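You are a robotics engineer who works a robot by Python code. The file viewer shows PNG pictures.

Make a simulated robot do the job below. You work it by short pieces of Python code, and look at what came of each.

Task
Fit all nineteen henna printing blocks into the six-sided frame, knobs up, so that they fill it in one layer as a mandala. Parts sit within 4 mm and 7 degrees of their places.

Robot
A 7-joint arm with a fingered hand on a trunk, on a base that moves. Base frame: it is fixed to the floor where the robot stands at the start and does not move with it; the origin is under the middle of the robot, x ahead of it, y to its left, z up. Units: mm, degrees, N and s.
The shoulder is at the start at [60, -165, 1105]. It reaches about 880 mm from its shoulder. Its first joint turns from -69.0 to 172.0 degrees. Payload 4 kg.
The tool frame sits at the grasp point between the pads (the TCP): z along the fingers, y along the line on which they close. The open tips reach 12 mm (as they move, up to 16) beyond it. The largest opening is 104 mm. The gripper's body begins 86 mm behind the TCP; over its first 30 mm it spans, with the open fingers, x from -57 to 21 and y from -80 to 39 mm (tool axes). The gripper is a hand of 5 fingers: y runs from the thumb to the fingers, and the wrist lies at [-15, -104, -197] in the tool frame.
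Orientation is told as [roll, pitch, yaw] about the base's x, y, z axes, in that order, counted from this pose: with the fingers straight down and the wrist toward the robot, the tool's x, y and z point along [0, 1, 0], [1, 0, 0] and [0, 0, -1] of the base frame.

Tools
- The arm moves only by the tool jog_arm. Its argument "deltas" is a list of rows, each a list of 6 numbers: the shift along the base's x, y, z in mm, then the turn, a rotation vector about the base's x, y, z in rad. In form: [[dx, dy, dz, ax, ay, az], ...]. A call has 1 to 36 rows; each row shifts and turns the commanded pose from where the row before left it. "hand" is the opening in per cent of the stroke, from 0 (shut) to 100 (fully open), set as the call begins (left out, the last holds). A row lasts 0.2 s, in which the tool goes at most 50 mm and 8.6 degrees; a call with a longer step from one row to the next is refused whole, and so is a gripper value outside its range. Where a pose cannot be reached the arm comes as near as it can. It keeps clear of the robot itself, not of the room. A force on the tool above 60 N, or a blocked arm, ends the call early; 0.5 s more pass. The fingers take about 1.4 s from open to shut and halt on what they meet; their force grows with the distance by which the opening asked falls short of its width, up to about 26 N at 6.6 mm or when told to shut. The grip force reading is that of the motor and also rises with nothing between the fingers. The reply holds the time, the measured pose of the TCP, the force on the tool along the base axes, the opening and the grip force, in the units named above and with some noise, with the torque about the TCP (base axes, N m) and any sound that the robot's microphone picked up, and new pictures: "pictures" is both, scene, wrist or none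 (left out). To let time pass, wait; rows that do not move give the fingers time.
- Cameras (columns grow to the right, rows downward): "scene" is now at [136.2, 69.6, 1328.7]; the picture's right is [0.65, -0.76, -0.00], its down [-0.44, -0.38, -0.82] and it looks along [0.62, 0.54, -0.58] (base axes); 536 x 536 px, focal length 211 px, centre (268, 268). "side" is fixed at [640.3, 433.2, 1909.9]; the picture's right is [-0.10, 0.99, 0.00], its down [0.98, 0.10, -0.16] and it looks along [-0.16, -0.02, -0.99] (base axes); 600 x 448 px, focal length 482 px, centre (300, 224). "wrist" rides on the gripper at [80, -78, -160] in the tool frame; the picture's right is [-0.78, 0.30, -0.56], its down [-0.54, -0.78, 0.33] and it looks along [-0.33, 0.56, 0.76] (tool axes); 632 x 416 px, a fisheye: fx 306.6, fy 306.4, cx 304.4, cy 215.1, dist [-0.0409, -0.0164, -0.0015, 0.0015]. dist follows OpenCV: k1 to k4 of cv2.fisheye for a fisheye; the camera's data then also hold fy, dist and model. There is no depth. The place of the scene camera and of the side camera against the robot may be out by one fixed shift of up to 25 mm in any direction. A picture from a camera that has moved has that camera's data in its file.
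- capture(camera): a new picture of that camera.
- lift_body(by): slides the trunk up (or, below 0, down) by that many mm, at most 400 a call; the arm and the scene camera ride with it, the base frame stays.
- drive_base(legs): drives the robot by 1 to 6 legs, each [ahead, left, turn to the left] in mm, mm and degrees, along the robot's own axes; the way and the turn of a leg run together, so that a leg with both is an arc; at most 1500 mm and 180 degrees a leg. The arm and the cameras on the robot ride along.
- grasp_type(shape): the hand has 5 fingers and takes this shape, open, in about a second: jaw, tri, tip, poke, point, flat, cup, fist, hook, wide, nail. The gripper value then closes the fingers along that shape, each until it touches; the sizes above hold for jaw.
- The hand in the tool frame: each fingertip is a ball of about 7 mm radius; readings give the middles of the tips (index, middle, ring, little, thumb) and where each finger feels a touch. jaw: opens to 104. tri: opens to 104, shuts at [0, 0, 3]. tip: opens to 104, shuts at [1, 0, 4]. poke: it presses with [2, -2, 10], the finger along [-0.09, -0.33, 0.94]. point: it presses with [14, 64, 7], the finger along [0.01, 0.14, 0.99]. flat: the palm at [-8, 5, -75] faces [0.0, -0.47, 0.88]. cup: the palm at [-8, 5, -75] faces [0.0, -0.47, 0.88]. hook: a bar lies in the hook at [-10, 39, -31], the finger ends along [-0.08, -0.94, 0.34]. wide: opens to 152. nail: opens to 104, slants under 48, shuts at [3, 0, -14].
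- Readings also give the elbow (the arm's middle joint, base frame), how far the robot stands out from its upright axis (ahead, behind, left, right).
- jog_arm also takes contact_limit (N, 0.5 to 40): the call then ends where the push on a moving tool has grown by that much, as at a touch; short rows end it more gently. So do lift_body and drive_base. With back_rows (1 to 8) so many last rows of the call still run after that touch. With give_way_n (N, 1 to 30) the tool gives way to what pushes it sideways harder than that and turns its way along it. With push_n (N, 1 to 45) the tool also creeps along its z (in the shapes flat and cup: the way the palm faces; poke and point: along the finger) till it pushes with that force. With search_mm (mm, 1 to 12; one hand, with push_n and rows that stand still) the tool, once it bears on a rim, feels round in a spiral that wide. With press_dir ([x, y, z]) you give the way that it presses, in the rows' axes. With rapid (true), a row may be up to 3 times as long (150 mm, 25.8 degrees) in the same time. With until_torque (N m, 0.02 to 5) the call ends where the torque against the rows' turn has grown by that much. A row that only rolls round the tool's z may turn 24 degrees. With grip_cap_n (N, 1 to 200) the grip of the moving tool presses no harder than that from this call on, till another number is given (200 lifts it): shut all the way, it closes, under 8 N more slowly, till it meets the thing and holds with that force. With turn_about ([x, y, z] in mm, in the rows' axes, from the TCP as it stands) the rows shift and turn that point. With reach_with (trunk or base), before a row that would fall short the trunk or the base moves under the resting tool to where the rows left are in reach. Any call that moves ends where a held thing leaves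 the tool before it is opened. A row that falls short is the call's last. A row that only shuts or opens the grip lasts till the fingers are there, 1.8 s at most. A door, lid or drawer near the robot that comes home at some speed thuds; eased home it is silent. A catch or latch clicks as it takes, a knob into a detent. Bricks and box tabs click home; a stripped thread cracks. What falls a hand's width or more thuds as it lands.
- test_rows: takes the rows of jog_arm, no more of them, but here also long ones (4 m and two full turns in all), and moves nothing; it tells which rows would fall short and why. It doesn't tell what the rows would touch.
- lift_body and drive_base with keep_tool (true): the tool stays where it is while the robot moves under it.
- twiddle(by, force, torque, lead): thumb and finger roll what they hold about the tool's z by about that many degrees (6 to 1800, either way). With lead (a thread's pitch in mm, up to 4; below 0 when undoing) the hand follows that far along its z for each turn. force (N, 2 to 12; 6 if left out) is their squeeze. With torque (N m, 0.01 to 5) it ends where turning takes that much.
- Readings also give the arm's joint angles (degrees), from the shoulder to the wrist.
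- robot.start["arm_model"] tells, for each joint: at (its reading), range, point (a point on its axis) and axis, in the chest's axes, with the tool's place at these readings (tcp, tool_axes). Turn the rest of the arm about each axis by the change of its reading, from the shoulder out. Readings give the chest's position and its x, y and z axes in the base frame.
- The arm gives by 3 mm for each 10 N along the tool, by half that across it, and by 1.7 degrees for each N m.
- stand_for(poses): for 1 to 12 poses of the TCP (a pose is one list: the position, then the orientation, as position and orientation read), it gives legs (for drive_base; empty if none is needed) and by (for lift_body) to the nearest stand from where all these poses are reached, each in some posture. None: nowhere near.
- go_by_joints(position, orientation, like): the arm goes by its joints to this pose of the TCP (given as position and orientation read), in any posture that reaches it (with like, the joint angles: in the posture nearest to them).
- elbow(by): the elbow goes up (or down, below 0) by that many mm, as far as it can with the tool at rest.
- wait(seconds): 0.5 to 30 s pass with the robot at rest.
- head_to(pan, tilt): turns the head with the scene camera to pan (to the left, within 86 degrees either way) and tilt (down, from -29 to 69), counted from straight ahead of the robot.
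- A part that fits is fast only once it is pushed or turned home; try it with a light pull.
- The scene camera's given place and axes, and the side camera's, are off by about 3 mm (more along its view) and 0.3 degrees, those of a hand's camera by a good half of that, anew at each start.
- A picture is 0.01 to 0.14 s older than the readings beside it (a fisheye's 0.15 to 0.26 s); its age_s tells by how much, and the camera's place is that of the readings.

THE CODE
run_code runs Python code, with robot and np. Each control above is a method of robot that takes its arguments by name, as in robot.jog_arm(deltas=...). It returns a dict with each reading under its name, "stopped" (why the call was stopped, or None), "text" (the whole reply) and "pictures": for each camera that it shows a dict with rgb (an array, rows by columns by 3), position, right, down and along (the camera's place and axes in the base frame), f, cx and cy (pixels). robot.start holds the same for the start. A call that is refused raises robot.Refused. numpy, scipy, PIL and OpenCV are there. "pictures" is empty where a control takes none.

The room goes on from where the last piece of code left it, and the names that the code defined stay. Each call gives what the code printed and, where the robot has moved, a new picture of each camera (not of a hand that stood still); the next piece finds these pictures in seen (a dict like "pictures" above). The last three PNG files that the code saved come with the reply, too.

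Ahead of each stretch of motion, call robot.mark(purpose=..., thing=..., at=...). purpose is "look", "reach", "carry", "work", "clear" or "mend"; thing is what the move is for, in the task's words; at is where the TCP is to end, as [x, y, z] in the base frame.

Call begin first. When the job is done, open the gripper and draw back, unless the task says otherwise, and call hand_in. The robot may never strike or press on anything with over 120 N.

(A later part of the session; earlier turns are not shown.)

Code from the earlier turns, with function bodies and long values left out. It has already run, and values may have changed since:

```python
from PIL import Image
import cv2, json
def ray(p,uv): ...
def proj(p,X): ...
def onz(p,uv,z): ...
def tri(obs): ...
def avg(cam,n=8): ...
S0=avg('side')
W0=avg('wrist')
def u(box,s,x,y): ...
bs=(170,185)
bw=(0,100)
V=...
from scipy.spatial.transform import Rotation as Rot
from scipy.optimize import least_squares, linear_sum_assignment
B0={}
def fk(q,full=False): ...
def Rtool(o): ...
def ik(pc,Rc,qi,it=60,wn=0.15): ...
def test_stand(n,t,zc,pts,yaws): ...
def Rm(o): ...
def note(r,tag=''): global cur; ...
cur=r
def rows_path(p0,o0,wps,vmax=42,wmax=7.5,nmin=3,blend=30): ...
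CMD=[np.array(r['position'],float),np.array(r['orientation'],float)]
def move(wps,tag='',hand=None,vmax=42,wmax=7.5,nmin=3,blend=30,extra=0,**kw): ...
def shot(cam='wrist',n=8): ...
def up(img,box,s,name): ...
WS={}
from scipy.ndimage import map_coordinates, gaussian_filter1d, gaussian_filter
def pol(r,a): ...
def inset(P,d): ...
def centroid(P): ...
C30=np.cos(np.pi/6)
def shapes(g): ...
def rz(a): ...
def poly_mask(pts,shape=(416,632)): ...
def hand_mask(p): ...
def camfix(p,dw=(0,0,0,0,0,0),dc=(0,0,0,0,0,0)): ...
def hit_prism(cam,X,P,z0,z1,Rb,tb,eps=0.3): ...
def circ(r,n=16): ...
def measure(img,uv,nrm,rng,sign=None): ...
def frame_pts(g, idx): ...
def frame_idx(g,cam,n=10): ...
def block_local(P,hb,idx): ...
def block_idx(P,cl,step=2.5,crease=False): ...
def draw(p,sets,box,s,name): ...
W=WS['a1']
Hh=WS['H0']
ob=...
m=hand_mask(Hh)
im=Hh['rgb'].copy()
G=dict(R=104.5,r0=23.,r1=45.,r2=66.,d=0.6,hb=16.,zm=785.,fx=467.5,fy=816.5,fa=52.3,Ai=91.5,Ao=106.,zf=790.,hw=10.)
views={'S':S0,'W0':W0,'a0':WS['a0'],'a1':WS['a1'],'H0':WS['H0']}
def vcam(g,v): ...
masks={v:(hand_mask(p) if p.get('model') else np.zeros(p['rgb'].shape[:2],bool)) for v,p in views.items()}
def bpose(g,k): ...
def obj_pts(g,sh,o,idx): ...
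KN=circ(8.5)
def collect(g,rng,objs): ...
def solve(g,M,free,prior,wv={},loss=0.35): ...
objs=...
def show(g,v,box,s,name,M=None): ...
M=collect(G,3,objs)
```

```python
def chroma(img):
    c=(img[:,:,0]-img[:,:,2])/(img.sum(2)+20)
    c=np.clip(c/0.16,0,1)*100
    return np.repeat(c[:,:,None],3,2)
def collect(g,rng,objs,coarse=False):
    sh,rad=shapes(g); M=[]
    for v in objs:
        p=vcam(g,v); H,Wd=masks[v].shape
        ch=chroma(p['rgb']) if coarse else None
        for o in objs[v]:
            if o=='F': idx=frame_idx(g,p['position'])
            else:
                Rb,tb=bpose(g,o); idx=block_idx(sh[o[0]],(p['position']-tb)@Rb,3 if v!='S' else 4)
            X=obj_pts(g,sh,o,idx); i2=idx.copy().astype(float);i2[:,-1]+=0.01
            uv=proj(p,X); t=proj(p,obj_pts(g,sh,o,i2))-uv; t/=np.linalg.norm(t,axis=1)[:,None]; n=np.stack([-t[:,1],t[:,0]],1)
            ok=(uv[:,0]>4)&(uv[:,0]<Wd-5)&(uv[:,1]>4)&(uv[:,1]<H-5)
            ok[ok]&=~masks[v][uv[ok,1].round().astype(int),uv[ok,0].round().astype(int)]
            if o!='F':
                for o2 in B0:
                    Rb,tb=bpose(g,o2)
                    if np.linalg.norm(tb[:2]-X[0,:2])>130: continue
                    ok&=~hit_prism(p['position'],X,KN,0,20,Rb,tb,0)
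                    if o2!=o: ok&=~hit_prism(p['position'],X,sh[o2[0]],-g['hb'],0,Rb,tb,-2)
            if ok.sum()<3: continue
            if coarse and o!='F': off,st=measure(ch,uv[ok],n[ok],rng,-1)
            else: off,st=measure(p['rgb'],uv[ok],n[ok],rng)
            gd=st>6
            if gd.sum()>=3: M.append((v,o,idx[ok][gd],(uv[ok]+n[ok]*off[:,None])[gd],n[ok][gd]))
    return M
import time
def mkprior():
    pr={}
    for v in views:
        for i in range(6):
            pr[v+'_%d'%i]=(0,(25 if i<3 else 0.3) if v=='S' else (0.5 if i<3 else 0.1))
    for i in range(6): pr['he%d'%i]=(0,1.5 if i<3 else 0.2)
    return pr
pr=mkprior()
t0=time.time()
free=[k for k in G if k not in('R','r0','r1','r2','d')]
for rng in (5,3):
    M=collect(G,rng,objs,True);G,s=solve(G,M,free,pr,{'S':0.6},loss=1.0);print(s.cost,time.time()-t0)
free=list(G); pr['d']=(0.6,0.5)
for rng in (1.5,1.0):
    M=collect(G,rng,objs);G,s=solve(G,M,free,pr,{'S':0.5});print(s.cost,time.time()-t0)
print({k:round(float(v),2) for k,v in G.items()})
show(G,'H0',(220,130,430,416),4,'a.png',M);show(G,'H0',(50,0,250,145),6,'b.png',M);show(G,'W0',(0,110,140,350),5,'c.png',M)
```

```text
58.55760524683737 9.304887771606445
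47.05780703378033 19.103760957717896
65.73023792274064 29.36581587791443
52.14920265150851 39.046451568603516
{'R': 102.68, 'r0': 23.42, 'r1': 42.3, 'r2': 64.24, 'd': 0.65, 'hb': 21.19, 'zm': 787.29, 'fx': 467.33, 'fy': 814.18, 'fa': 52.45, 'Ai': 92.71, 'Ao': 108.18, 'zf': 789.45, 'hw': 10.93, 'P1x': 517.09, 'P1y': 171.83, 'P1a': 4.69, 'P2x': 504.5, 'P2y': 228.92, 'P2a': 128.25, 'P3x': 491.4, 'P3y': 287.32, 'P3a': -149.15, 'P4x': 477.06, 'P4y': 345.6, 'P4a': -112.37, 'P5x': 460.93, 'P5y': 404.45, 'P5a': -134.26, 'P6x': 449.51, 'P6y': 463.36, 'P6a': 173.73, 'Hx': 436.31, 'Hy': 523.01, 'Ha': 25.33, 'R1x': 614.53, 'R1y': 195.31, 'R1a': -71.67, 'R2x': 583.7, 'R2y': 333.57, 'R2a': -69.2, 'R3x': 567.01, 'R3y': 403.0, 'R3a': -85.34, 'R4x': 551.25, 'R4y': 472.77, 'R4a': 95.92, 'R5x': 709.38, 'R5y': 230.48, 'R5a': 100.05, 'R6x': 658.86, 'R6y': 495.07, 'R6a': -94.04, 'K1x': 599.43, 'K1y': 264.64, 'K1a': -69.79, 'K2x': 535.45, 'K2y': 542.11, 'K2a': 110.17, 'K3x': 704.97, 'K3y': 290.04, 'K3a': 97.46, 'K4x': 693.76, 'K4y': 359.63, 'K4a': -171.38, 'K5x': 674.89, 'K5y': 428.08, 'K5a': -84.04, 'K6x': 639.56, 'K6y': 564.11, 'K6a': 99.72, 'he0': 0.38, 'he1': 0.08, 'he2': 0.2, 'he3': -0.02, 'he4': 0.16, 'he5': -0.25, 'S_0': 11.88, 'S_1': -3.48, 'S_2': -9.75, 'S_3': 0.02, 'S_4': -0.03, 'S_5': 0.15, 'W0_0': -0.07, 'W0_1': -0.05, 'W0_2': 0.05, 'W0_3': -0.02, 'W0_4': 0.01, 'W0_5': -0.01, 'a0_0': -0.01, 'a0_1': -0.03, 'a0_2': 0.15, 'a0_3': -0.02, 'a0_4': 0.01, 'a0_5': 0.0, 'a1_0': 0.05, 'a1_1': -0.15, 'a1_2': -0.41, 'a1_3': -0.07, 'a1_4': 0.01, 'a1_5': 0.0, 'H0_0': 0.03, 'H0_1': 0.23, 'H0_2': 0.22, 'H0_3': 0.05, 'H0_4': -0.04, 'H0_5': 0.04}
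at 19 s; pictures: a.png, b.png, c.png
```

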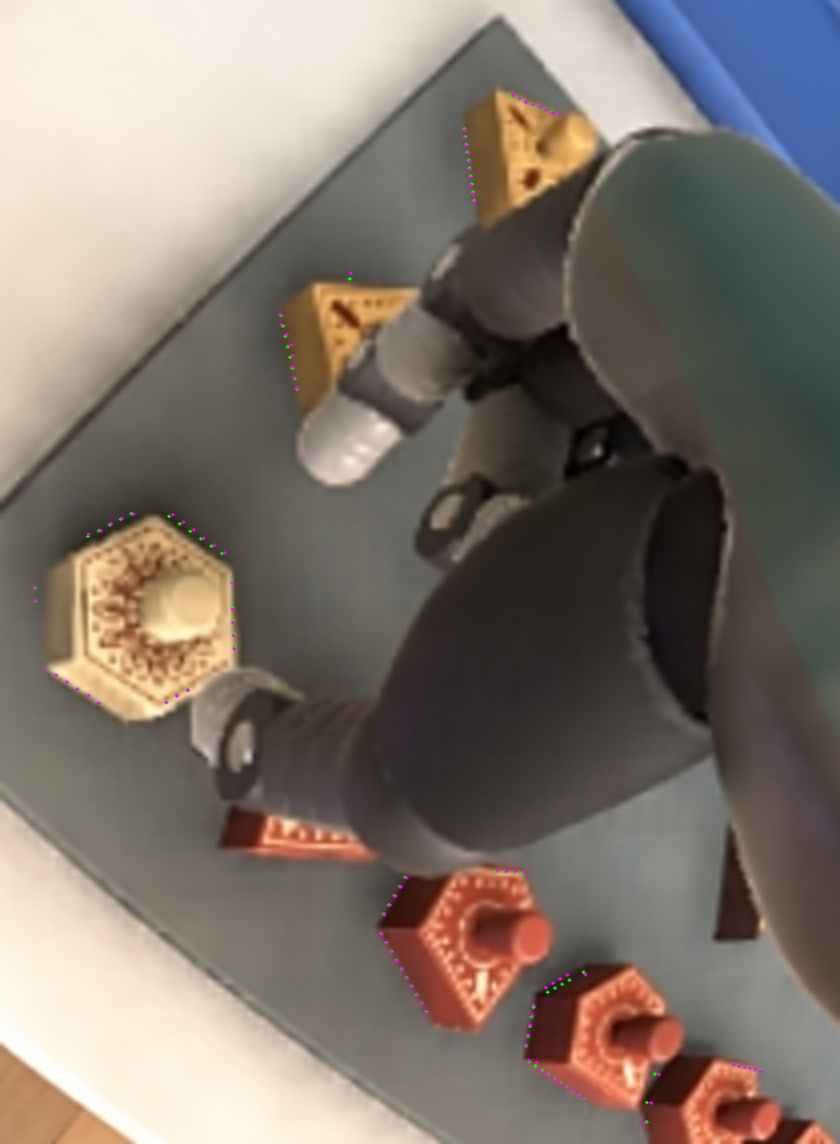

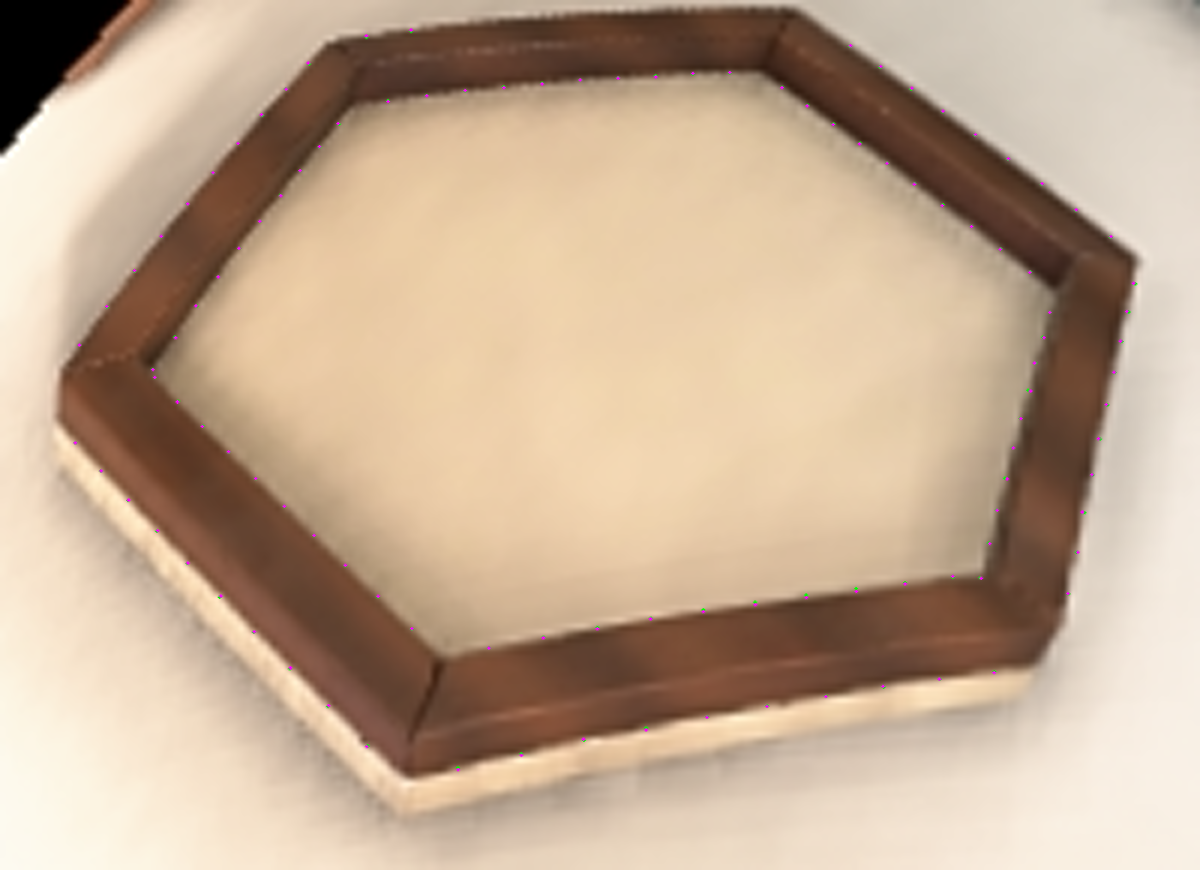

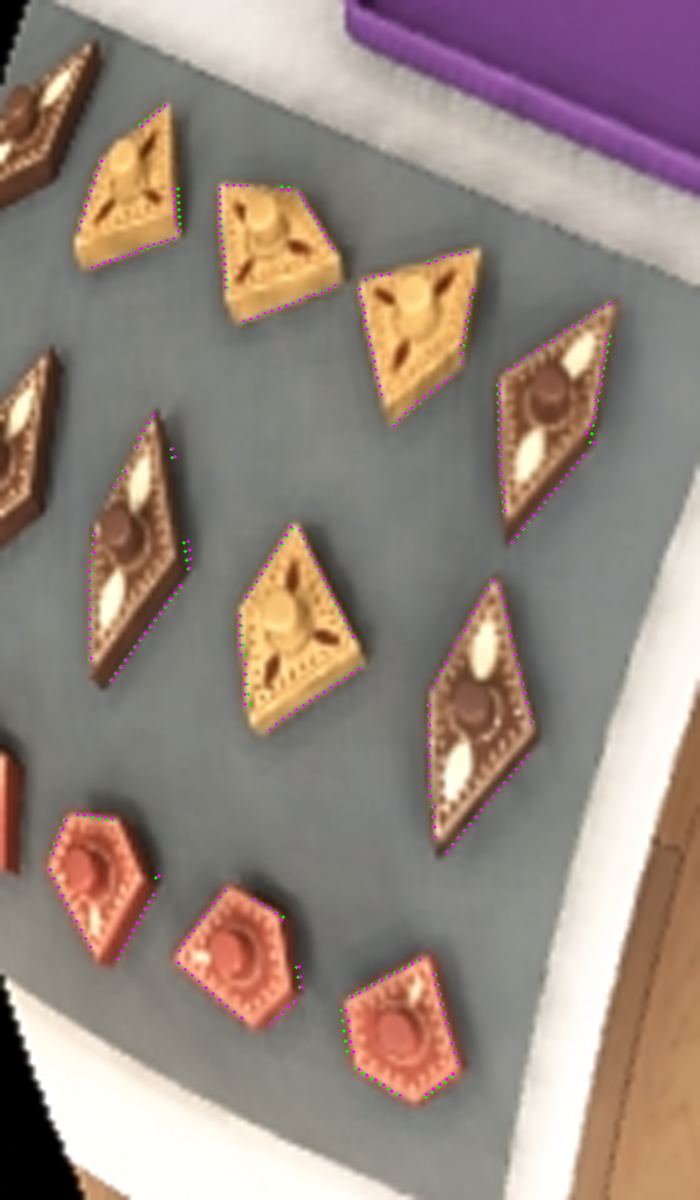

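```python
def chroma(img):
    c=(img[:,:,0]-img[:,:,2])/(img.sum(2)+20)
    c=np.clip((c-0.075)/0.06,0,1)*100
    return np.repeat(c[:,:,None],3,2)
G.update(hb=18,zm=785,R=103.5,r0=22.5,r1=43.5,r2=65,hk=16,Hx=437,Hy=522,Ha=21)
G['S_2']=-15
b4=(120,120);b14=(225,250)
PTS=[('H0','H',u(b14,14,615,425)),('H0','P5',u(b4,4,929,977)),('H0','P4',u(b4,4,1066,1080)),('H0','P3',u(b4,4,1163,1158)),('H0','K6',u(b4,4,979,174)),
 ('S','H',u(bs,5,902,131)),('S','P5',u(bs,5,642,160)),('S','P4',u(bs,5,510,178)),('S','P3',u(bs,5,378,194)),('S','P1',u(bs,5,117,224)),
 ('W0','P1',u((0,110),5,396,1031)),('W0','P2',u((0,110),5,229,954)),('W0','P3',u((0,110),5,80,869)),('W0','K4',u((0,110),5,263,215)),('W0','R5',u((0,110),5,551,391)),('W0','R1',u((0,110),5,472,702))]
MC=[('H0',0,u(b4,4,260,692)),('H0',1,u(b4,4,901,56)),('S',0,u(bs,5,963,35)),('S',1,u(bs,5,1058,715)),('S',2,u(bs,5,95,833)),('S',3,u(bs,5,40,142)),('W0',2,u(bw,4,603,293)),('a1',1,u((0,0),2,637,553))]
for i,c in enumerate([(383,551),(691,621),(784,197),(477,128)]): G['m%dx'%i],G['m%dy'%i]=c
def solve(g,M,free,prior,wv={},loss=0.35,wp=1.0):
    x0=np.array([g[k] for k in free],float)
    def res(x):
        h=dict(g);h.update(zip(free,x)); sh,rad=shapes(h); cams={v:vcam(h,v) for v in views}; out=[]
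        for v,o,idx,uv,n in M:
            e=((proj(cams[v],obj_pts(h,sh,o,idx))-uv)*n).sum(1)
            out.append(wv.get(v,1)*np.sign(e)*np.sqrt(np.log1p((e/loss)**2))*0.5)
        for v,o,uv in PTS: out.append(wp*(proj(cams[v],[h[o+'x'],h[o+'y'],h['zm']+h['hb']+h['hk']])[0]-uv)/0.5)
        for v,i,uv in MC: out.append(wp*(proj(cams[v],[h['m%dx'%i],h['m%dy'%i],h['zm']])[0]-uv)/0.5)
        out.append([(h[k]-m)/s for k,(m,s) in prior.items()])
        return np.concatenate(out)
    s=least_squares(res,x0,max_nfev=6,x_scale='jac')
    h=dict(g);h.update(zip(free,s.x));return h,s
objs['S']=['F']+list(B0)
free=[k for k in G if k not in('R','r0','r1','r2','d')]
for rng in (4,2.5):
    M=collect(G,rng,objs,True);G,s=solve(G,M,free,pr,{'S':0.6},loss=1.0);print(s.cost,G['zm'],G['hb'],G['S_2'])
free=list(G)
for rng in (1.5,1.0):
    M=collect(G,rng,objs);G,s=solve(G,M,free,pr,{'S':0.5});print(s.cost,G['zm'],G['hb'],G['S_2'])
print({k:round(float(v),2) for k,v in G.items()})
show(G,'H0',(220,130,430,416),4,'a.png',M);show(G,'S',(170,185,390,360),5,'b.png',M)
```

```text
61.31362293000759 785.4675781936469 25.92595406851522 -10.490329243284725
53.94236055176108 785.4121360001325 26.40805797519371 -10.44238617643206
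74.46891708011924 785.9654051181866 22.250040446522057 -9.820090707124852
65.37765263819996 785.904581331019 21.602354953789767 -9.313958080856322
{'R': 102.67, 'r0': 23.36, 'r1': 42.61, 'r2': 64.29, 'd': 0.62, 'hb': 21.6, 'zm': 785.9, 'fx': 468.01, 'fy': 813.36, 'fa': 52.38, 'Ai': 92.51, 'Ao': 107.97, 'zf': 790.34, 'hw': 10.84, 'P1x': 518.35, 'P1y': 170.11, 'P1a': 5.32, 'P2x': 505.33, 'P2y': 227.84, 'P2a': 127.97, 'P3x': 492.21, 'P3y': 286.59, 'P3a': -149.08, 'P4x': 478.53, 'P4y': 344.33, 'P4a': -112.85, 'P5x': 462.39, 'P5y': 403.59, 'P5a': -135.11, 'P6x': 450.11, 'P6y': 462.03, 'P6a': 173.92, 'Hx': 439.56, 'Hy': 520.24, 'Ha': 21.98, 'R1x': 615.44, 'R1y': 194.2, 'R1a': -71.78, 'R2x': 584.89, 'R2y': 332.66, 'R2a': -69.32, 'R3x': 567.65, 'R3y': 401.69, 'R3a': -85.29, 'R4x': 551.84, 'R4y': 471.57, 'R4a': 95.95, 'R5x': 710.3, 'R5y': 229.17, 'R5a': 100.06, 'R6x': 659.59, 'R6y': 493.94, 'R6a': -94.02, 'K1x': 600.52, 'K1y': 263.68, 'K1a': -69.68, 'K2x': 536.49, 'K2y': 540.44, 'K2a': 109.96, 'K3x': 706.19, 'K3y': 288.91, 'K3a': 97.43, 'K4x': 695.0, 'K4y': 358.5, 'K4a': -171.34, 'K5x': 676.35, 'K5y': 427.14, 'K5a': -84.05, 'K6x': 642.66, 'K6y': 565.0, 'K6a': 99.89, 'he0': 0.5, 'he1': -0.12, 'he2': 0.38, 'he3': -0.06, 'he4': 0.27, 'he5': -0.23, 'S_0': 13.56, 'S_1': -6.67, 'S_2': -9.31, 'S_3': 0.12, 'S_4': 0.02, 'S_5': 0.17, 'W0_0': -0.04, 'W0_1': -0.11, 'W0_2': 0.08, 'W0_3': -0.06, 'W0_4': 0.01, 'W0_5': -0.03, 'a0_0': -0.05, 'a0_1': -0.04, 'a0_2': 0.07, 'a0_3': -0.02, 'a0_4': 0.03, 'a0_5': 0.0, 'a1_0': -0.08, 'a1_1': -0.23, 'a1_2': -0.16, 'a1_3': -0.11, 'a1_4': 0.0, 'a1_5': 0.0, 'H0_0': 0.17, 'H0_1': 0.38, 'H0_2': 0.01, 'H0_3': 0.11, 'H0_4': -0.04, 'H0_5': 0.04, 'hk': 12.9, 'm0x': 381.12, 'm0y': 547.85, 'm1x': 690.72, 'm1y': 619.32, 'm2x': 788.93, 'm2y': 192.04, 'm3x': 479.43, 'm3y':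 121.02}
at 19 s; pictures: a.png, b.png
```

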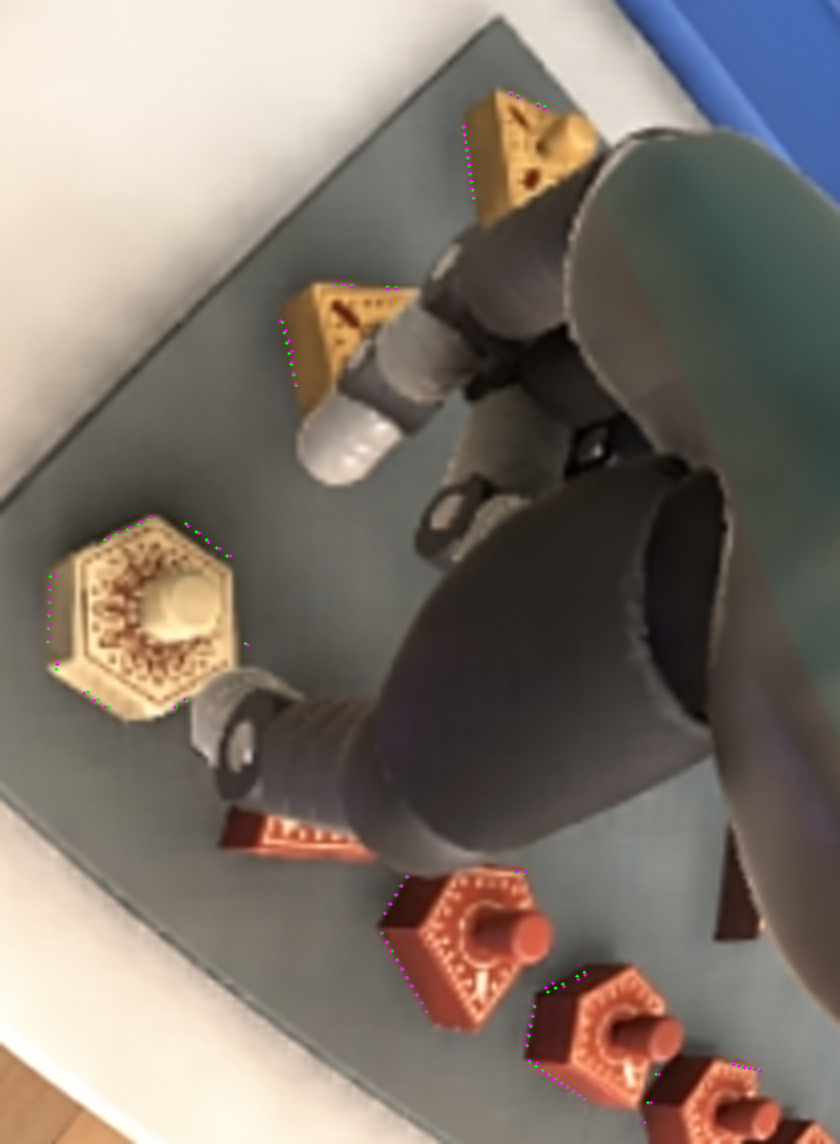

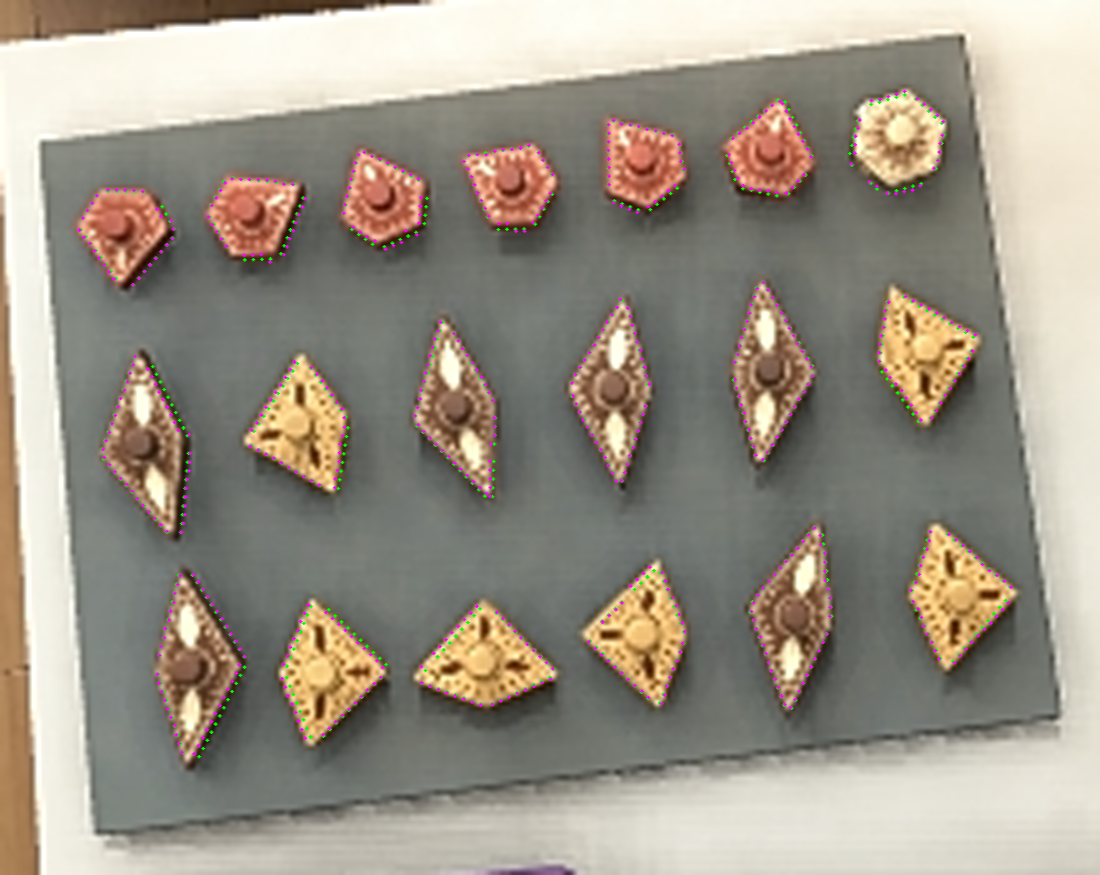

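```python
np.set_printoptions(precision=2,suppress=True,linewidth=160)
p=vcam(G,'H0')
def hfit(p,bot,top,z0):
    Xb=onz(p,bot,z0)[0]
    f=lambda h: proj(p,Xb+[0,0,h[0]])[0]-top
    s=least_squares(f,[15]);return s.x,s.fun
print(hfit(p,u(b14,14,92,660),u(b14,14,190,625),785.5),hfit(p,u(b14,14,90,322),u(b14,14,195,262),785.5))
up(Hh['rgb'],(305,335,400,416),12,'a.png')
for z in (801,804,807):
    X=onz(p,[u(b14,14,*q) for q in [(470,118),(742,315),(760,660),(485,835),(190,625),(195,262)]],z)[:,:2]
    print(z,X.mean(0),np.linalg.norm(X-X.mean(0),axis=1))
    print(hfit(p,proj(p,np.r_[X.mean(0),z])[0],u(b14,14,615,425),z))
print(onz(p,[u(b14,14,615,425),u(b14,14,560,310),u(b14,14,590,560)],819))
```

```text
(array([17.46]), array([0.13, 0.45])) (array([19.09]), array([0.24, 0.48]))
801 [440.02 520.02] [23.19 22.91 23.26 23.71 22.94 22.77]
(array([18.89]), array([-0.06, -0.18]))
804 [438.52 520.42] [22.9  22.63 22.97 23.42 22.66 22.49]
(array([18.65]), array([-0.06, -0.18]))
807 [437.03 520.83] [22.62 22.35 22.69 23.13 22.38 22.21]
(array([18.42]), array([-0.06, -0.18]))
[[440.45 519.73 819.  ]
 [441.56 527.35 819.  ]
 [433.97 514.05 819.  ]]
at 19 s; pictures: a.png
```

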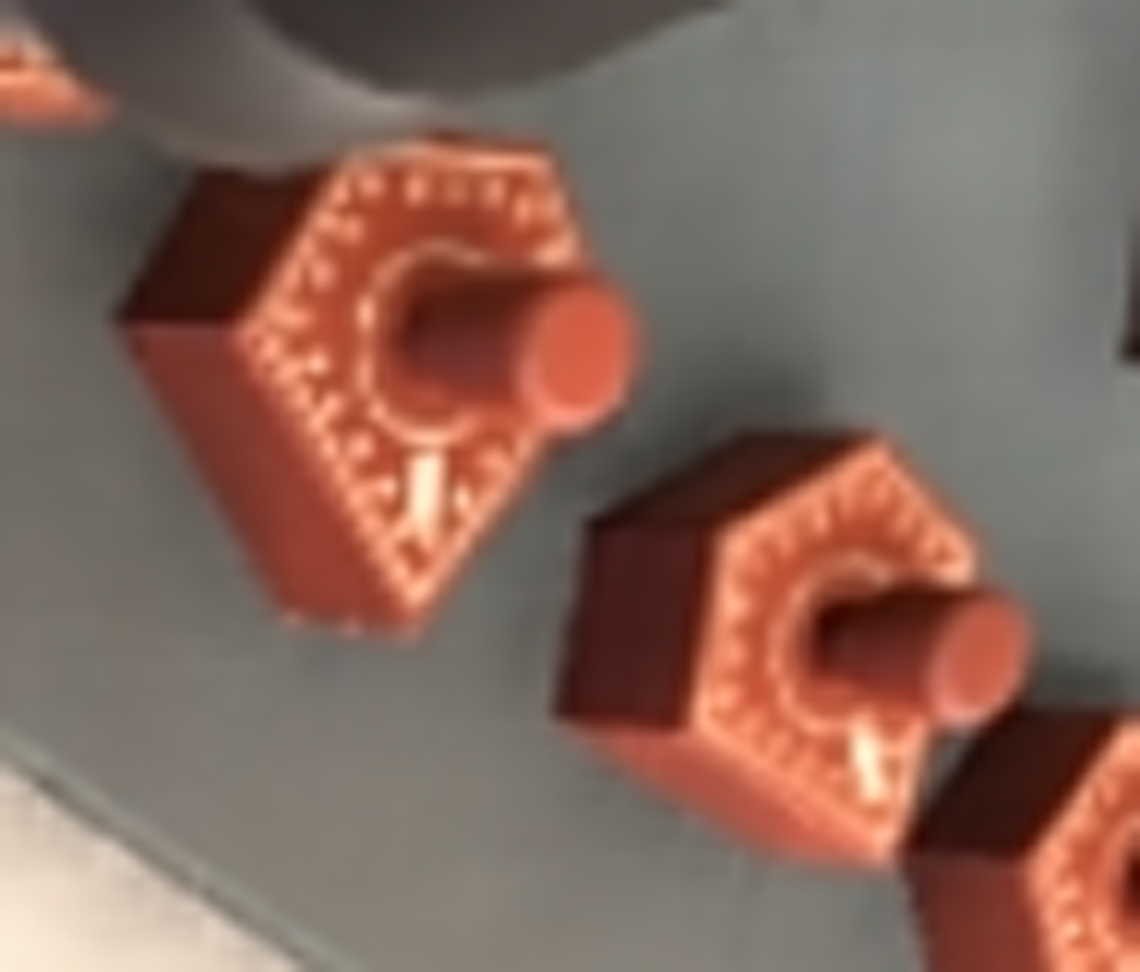

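```python
G.update(hb=18,hk=18,Hx=438.7,Hy=520.3,r0=23.5)
pr['hb']=(18,0.05);pr['hk']=(18,0.1);pr['d']=(0.8,1.0)
free=list(G)
for rng in (1.5,1.5,1.0):
    M=collect(G,rng,objs);G,s=solve(G,M,free,pr,{'S':0.4},wp=1.0);print(s.cost,G['zm'],G['hb'],G['S_2'])
print({k:round(float(v),2) for k,v in G.items()})
cov=np.linalg.inv(s.jac.T@s.jac);print({k:round(float(np.sqrt(cov[i,i])),2) for i,k in enumerate(free) if i<14})
show(G,'H0',(220,240,430,416),6,'a.png',M)
```

```text
88.48097904539591 785.7880230109092 17.989703720215946 -7.995589619419381
85.37756389035852 785.886953829599 17.99026111318827 -7.975300609448784
79.91850346414157 785.7904580726654 17.99004324778795 -7.447454507476495
{'R': 108.21, 'r0': 23.77, 'r1': 44.32, 'r2': 67.63, 'd': 1.14, 'hb': 17.99, 'zm': 785.79, 'fx': 468.14, 'fy': 813.66, 'fa': 52.4, 'Ai': 92.66, 'Ao': 108.09, 'zf': 789.57, 'hw': 10.99, 'P1x': 518.54, 'P1y': 169.18, 'P1a': 4.54, 'P2x': 505.19, 'P2y': 227.14, 'P2a': 127.03, 'P3x': 491.86, 'P3y': 286.05, 'P3a': -149.4, 'P4x': 478.52, 'P4y': 344.27, 'P4a': -111.24, 'P5x': 462.44, 'P5y': 403.17, 'P5a': -134.75, 'P6x': 448.91, 'P6y': 462.06, 'P6a': 170.78, 'Hx': 438.61, 'Hy': 520.01, 'Ha': 25.73, 'R1x': 615.32, 'R1y': 193.57, 'R1a': -71.74, 'R2x': 584.41, 'R2y': 332.39, 'R2a': -68.9, 'R3x': 567.33, 'R3y': 401.35, 'R3a': -85.19, 'R4x': 551.46, 'R4y': 471.47, 'R4a': 95.83, 'R5x': 710.43, 'R5y': 228.47, 'R5a': 101.15, 'R6x': 659.53, 'R6y': 494.04, 'R6a': -94.22, 'K1x': 600.3, 'K1y': 263.4, 'K1a': -69.45, 'K2x': 537.25, 'K2y': 539.78, 'K2a': 108.91, 'K3x': 707.21, 'K3y': 288.36, 'K3a': 97.81, 'K4x': 695.27, 'K4y': 357.61, 'K4a': -171.82, 'K5x': 675.13, 'K5y': 427.36, 'K5a': -82.57, 'K6x': 643.36, 'K6y': 565.18, 'K6a': 98.29, 'he0': 0.33, 'he1': -0.32, 'he2': 0.35, 'he3': -0.09, 'he4': 0.3, 'he5': -0.25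, 'S_0': 12.9, 'S_1': -5.03, 'S_2': -7.45, 'S_3': 0.02, 'S_4': -0.02, 'S_5': 0.18, 'W0_0': -0.01, 'W0_1': -0.18, 'W0_2': 0.02, 'W0_3': -0.14, 'W0_4': 0.01, 'W0_5': -0.05, 'a0_0': -0.02, 'a0_1': 0.07, 'a0_2': 0.1, 'a0_3': 0.03, 'a0_4': 0.01, 'a0_5': 0.0, 'a1_0': 0.01, 'a1_1': -0.17, 'a1_2': -0.39, 'a1_3': -0.07, 'a1_4': 0.0, 'a1_5': 0.03, 'H0_0': 0.02, 'H0_1': 0.27, 'H0_2': 0.27, 'H0_3': 0.08, 'H0_4': -0.01, 'H0_5': 0.02, 'hk': 17.89, 'm0x': 380.91, 'm0y': 547.6, 'm1x': 690.87, 'm1y': 619.32, 'm2x': 789.03, 'm2y': 191.1, 'm3x': 479.17, 'm3y': 120.1}
{'R': 5.55, 'r0': 1.13, 'r1': 2.37, 'r2': 3.45, 'd': 0.96, 'hb': 0.05, 'zm': 1.71, 'fx': 1.63, 'fy': 1.62, 'fa': 0.16, 'Ai': 0.22, 'Ao': 0.25, 'zf': 1.72, 'hw': 0.47}
at 19 s; pictures: a.png
```

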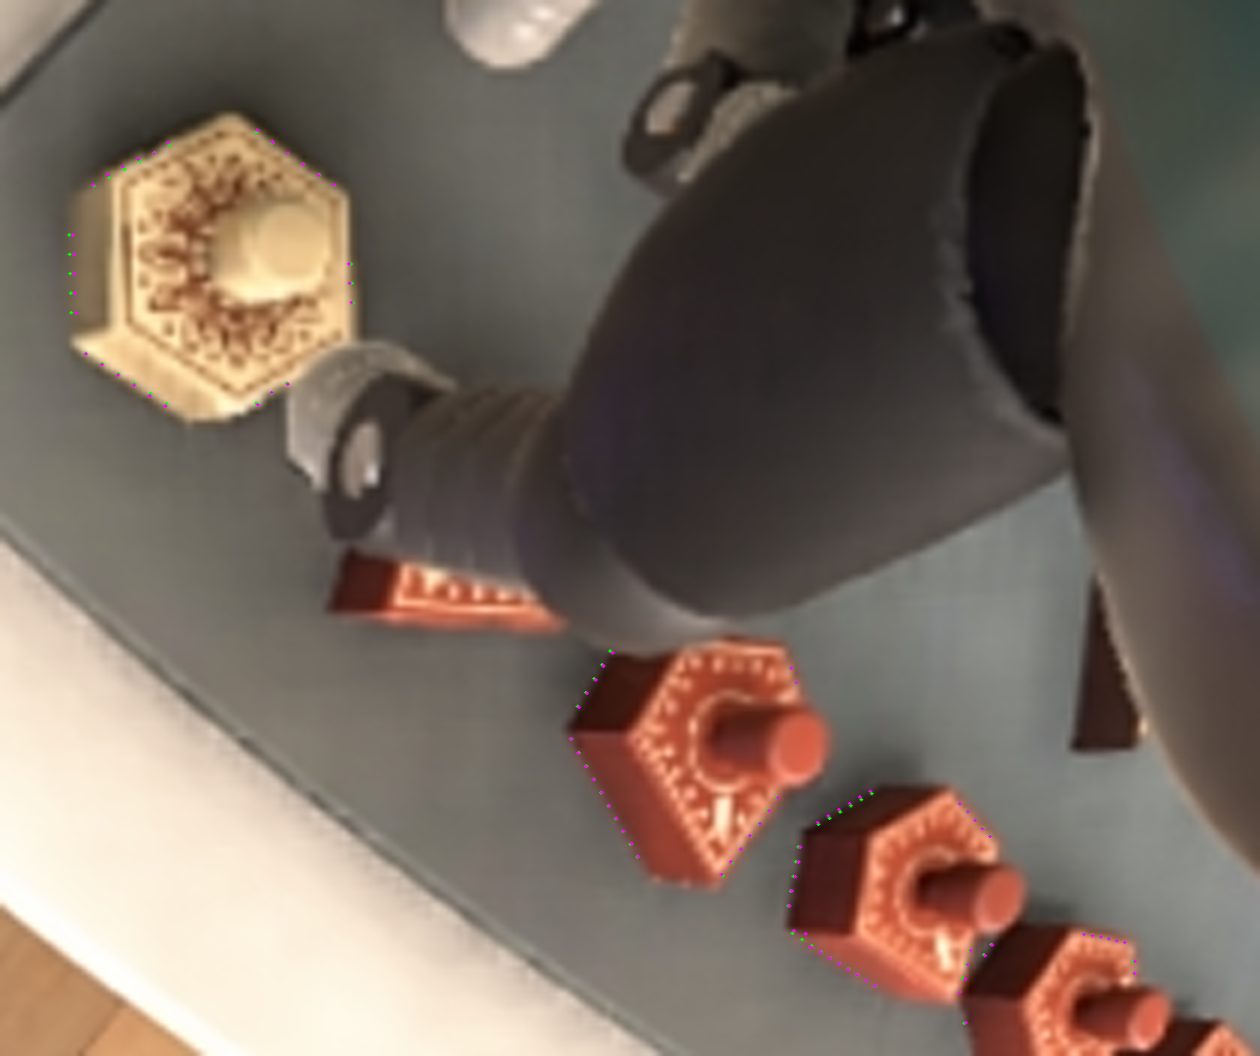

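```python
def rebase():
    CMD[0]=np.array(cur['position'],float);CMD[1]=np.array(cur['orientation'],float)
CAMT=np.array([80,-78,-160.])
print(Hh['position'],Hh['tcp']+Rtool(Hh['ori'])@CAMT, Hh['tcp'])
CMD[0]=np.array(cur['position'],float)
robot.mark(purpose='reach',thing='middle hexagonal printing block',at=[438.6,520,817.5])
r=move([([438.6,519.8,850],[0,0,30]),([438.6,519.8,818],[0,0,30])],'downH',hand=28,vmax=18,blend=15)
print(r['text'])
WS['H1']=shot(n=12)
up(WS['H1']['rgb'],(220,200,360,340),7,'a.png')
```

```text
[ 317.2  552.7 1045.6] [ 317.15  554.69 1046.11] [424.8 524.8 886.1]
downH t 21.0 p [438.6, 518.7, 819.0] o [0.3, -0.3, 29.9] F [-0.4, 0.0, 3.6] gap 26.4 gf 0.0 stop None
time: 21.0
position: [438.6, 518.7, 819.0]
orientation: [0.3, -0.3, 29.9]
ft_force: [-0.4, 0.0, 3.6]
ft_torque: [0.03, -0.11, -0.03]
finger_gap: 26.4
gripper_force: 0.0
shape: tip
fingertips: [[-0.2, 20.7, 3.9], [-8.5, -3.6, -46.4], [-25.0, -6.4, -55.2], [-37.0, -8.2, -61.8], [0.0, -23.1, 3.0]]
touch: [[1.4, 23.2, 12.3], -, -, -, -]
joint angles: [9.1, 64.4, -51.9, 117.4, 16.8, -40.9, 48.7]
elbow: [199.8, 202.3, 1138.3]
joints allow a turn about the tool's z of: [130.0, -30.0]
trunk travel left (down, up): [-790.0, 120.0]
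robot x, y, heading: [9.8, 635.8, 11.7]
stands out: [443.0, 240.0, 240.0, 546.0]
chest position: [11.3, 633.9, 1295.2]
chest axes: [[0.9792, 0.2027, -0.0008], [-0.2027, 0.9792, 0.003], [0.0014, -0.0028, 1.0]]
head pan, tilt: [-15.1, 50.0]
at 21 s; pictures: scene, wrist, side, a.png
```

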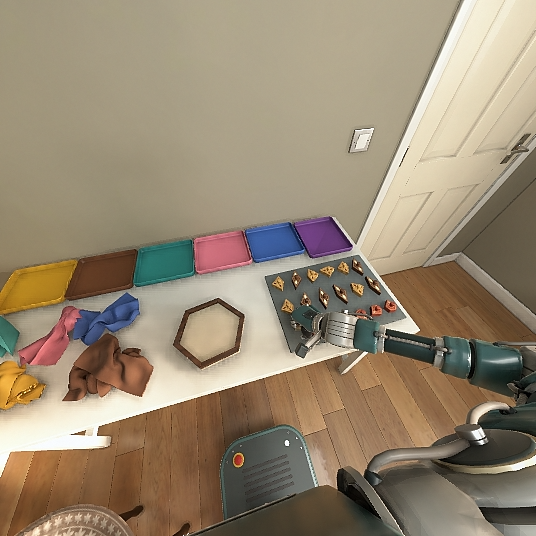

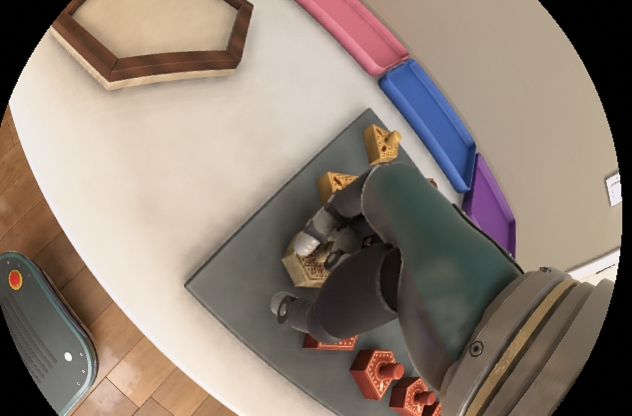

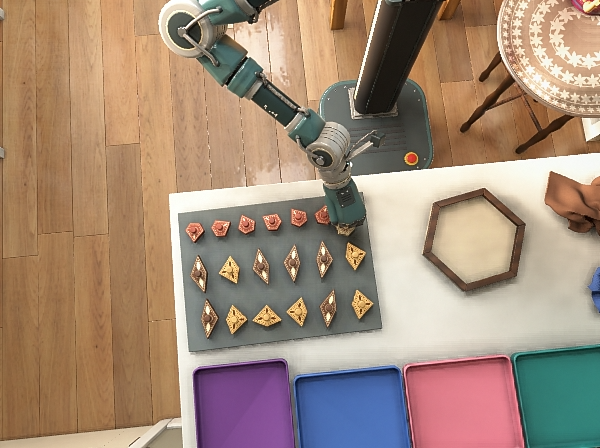

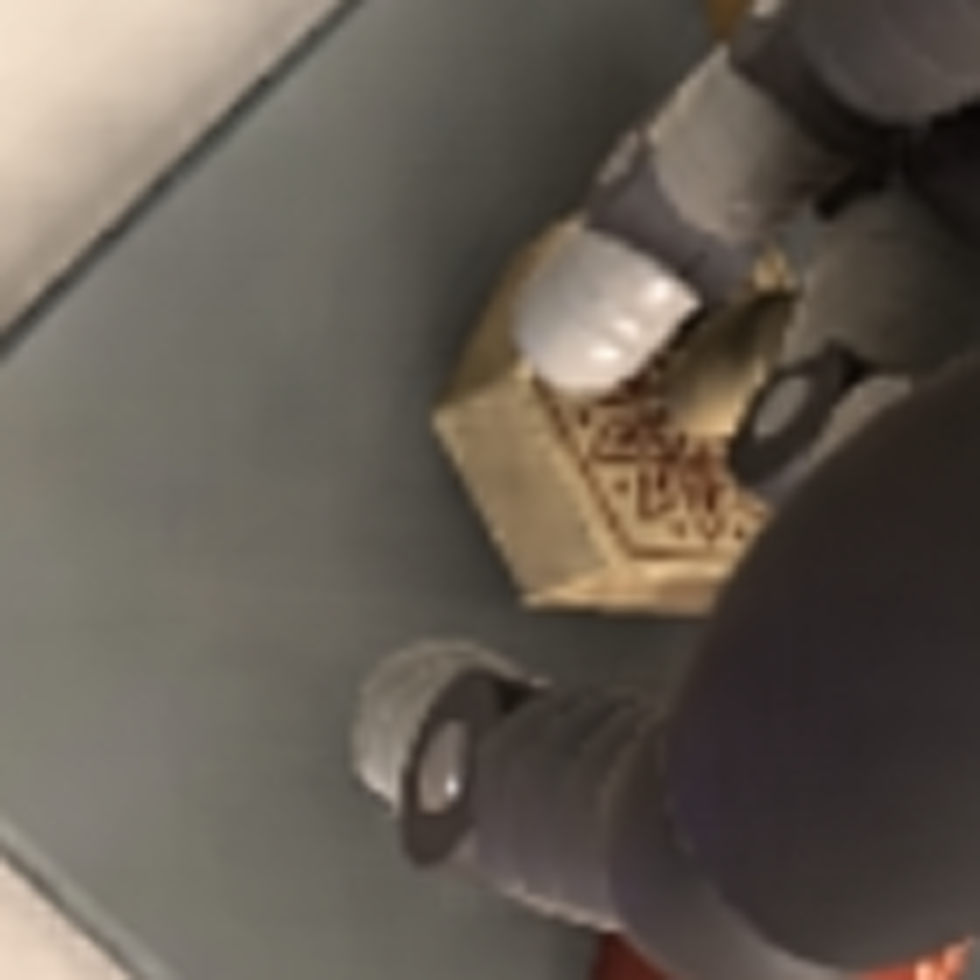

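```python
HE=[G['he%d'%i] for i in range(6)]
p=camfix(WS['H1'],dc=HE)
b7=(220,200)
print('bottom',onz(p,[u(b7,7,433,415),u(b7,7,522,603),u(b7,7,520,250)],785.8))
print('top',onz(p,[u(b7,7,628,572),u(b7,7,770,250),u(b7,7,700,390)],803.8))
print('mat corner',onz(p,[(185,286),(369,108)],785.8))
Rt=Rtool(p['ori']);print(p['tcp']+np.array(p['tips'])@Rt.T, proj(p,p['tcp']+np.array(p['tips'])@Rt.T))
S=shot('side',6);C=shot('scene',6)
up(S['rgb'],(300,170,400,280),9,'a.png');up(C['rgb'],(270,285,350,365),11,'b.png')
sh,rad=shapes(G)
Rb,tb=bpose(G,'H');P=sh['H']
X=np.vstack([np.c_[P,np.zeros(6)],np.c_[P,np.zeros(6)-18],np.c_[circ(8),np.zeros(16)+18]])@Rb.T+tb
draw(p,[(proj(p,X),(0,255,0))],(220,200,360,340),7,'c.png')
```

```text
bottom [[455.3  525.24 785.8 ]
 [451.87 503.01 785.8 ]
 [477.04 534.72 785.8 ]]
top [[453.25 502.62 803.8 ]
 [493.08 520.13 803.8 ]
 [473.83 512.72 803.8 ]]
mat corner [[381.16 546.35 785.8 ]
 [693.33 618.05 785.8 ]]
[[456.65 528.87 815.21]
 [439.63 509.21 865.34]
 [445.41 493.44 874.03]
 [449.82 482.1  880.56]
 [418.58 507.21 815.88]] [[301.73 243.71]
 [353.56 264.9 ]
 [385.12 279.89]
 [407.48 289.72]
 [280.92 301.74]]
at 21 s; pictures: a.png, b.png, c.png
```

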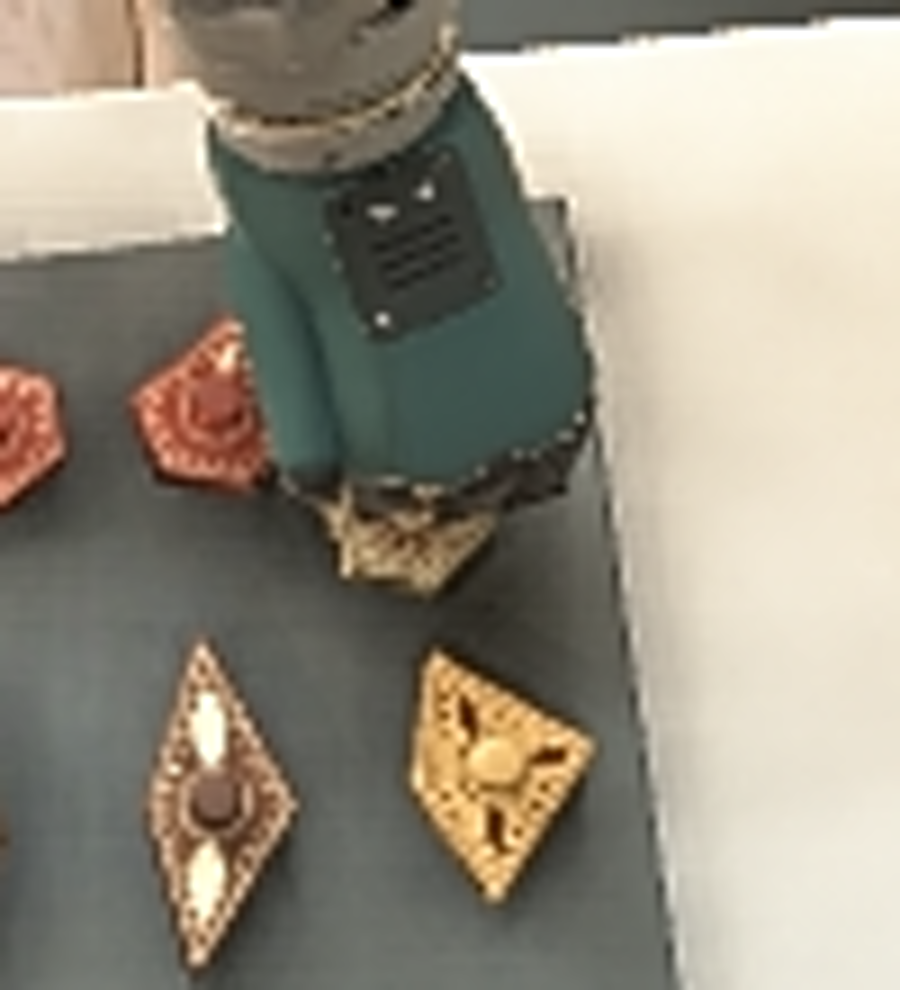

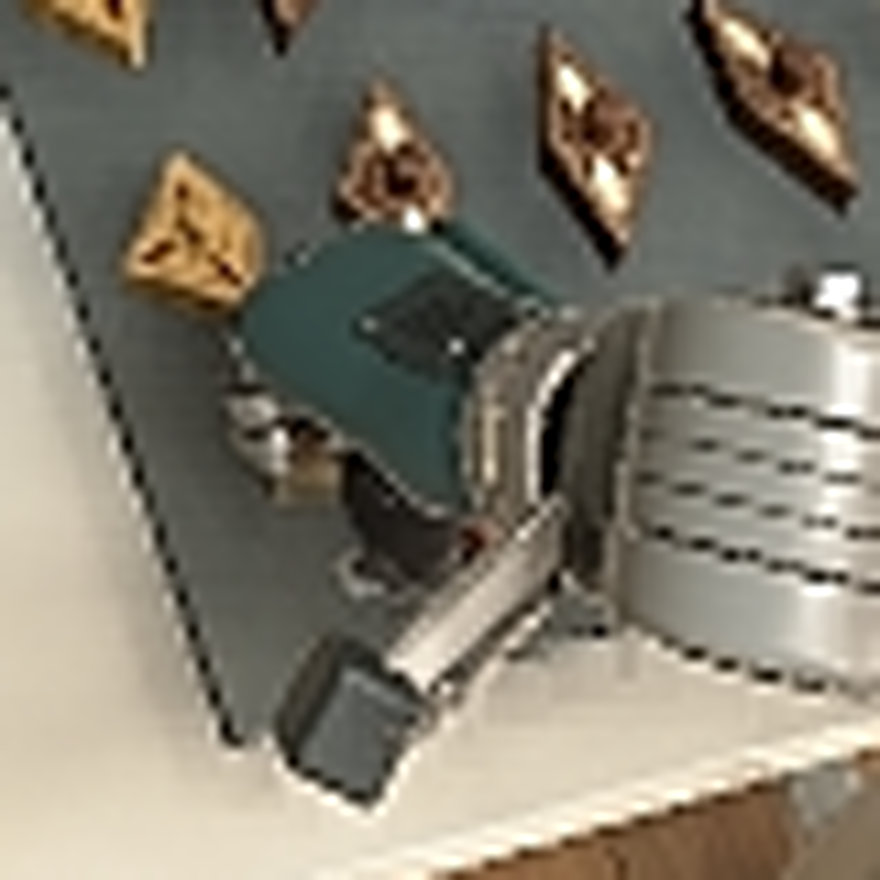

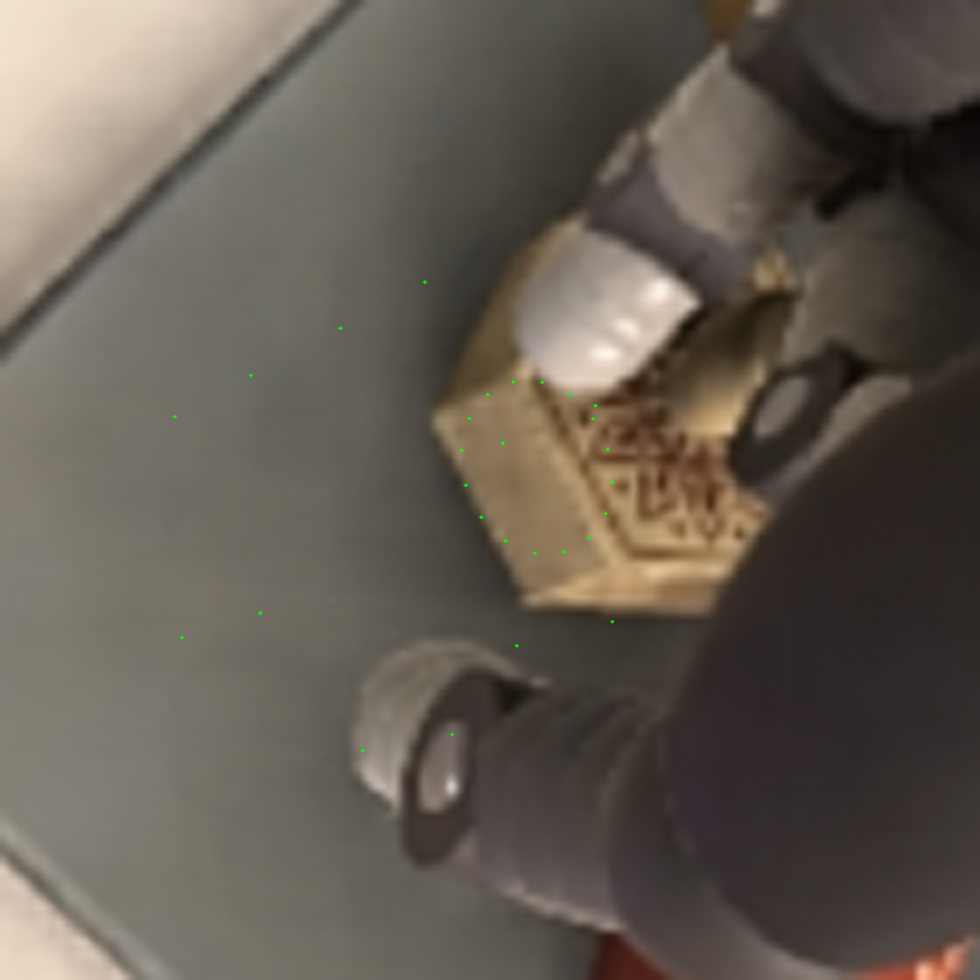

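```python
rebase();CMD[1]=np.array([0,0,30.])
robot.mark(purpose='mend',thing='middle hexagonal printing block',at=[473,512,862])
r=move([([438.6,519,850],[0,0,30]),([473,512,862],[0,0,30])],'hoverH2',vmax=18,blend=10,extra=1)
WS['H2']=shot(n=16)
up(WS['H2']['rgb'],(220,220,340,340),8,'a.png')
print(r['text'])
```

```text
hoverH2 t 22.8 p [473.5, 511.3, 860.6] o [0.2, -0.2, 29.8] F [-0.1, 0.7, -0.6] gap 26.3 gf 0.2 stop None
time: 22.8
position: [473.5, 511.3, 860.6]
orientation: [0.2, -0.2, 29.8]
ft_force: [-0.1, 0.7, -0.6]
ft_torque: [-0.01, -0.02, 0.03]
finger_gap: 26.3
gripper_force: 0.2
shape: tip
fingertips: [[-0.1, 22.0, 4.4], [-8.5, -3.6, -46.4], [-25.0, -6.4, -55.2], [-37.0, -8.2, -61.8], [0.0, -23.1, 3.0]]
joint angles: [16.2, 67.3, -51.0, 118.3, 28.6, -43.2, 42.4]
elbow: [212.9, 196.9, 1157.4]
joints allow a turn about the tool's z of: [90.0, -210.0]
trunk travel left (down, up): [-790.0, 120.0]
robot x, y, heading: [9.8, 635.8, 11.7]
stands out: [476.0, 240.0, 240.0, 553.0]
chest position: [12.2, 633.7, 1295.1]
chest axes: [[0.9792, 0.2027, -0.0014], [-0.2027, 0.9792, 0.0033], [0.0021, -0.003, 1.0]]
head pan, tilt: [-15.1, 50.0]
at 23 s; pictures: scene, wrist, side, a.png
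```

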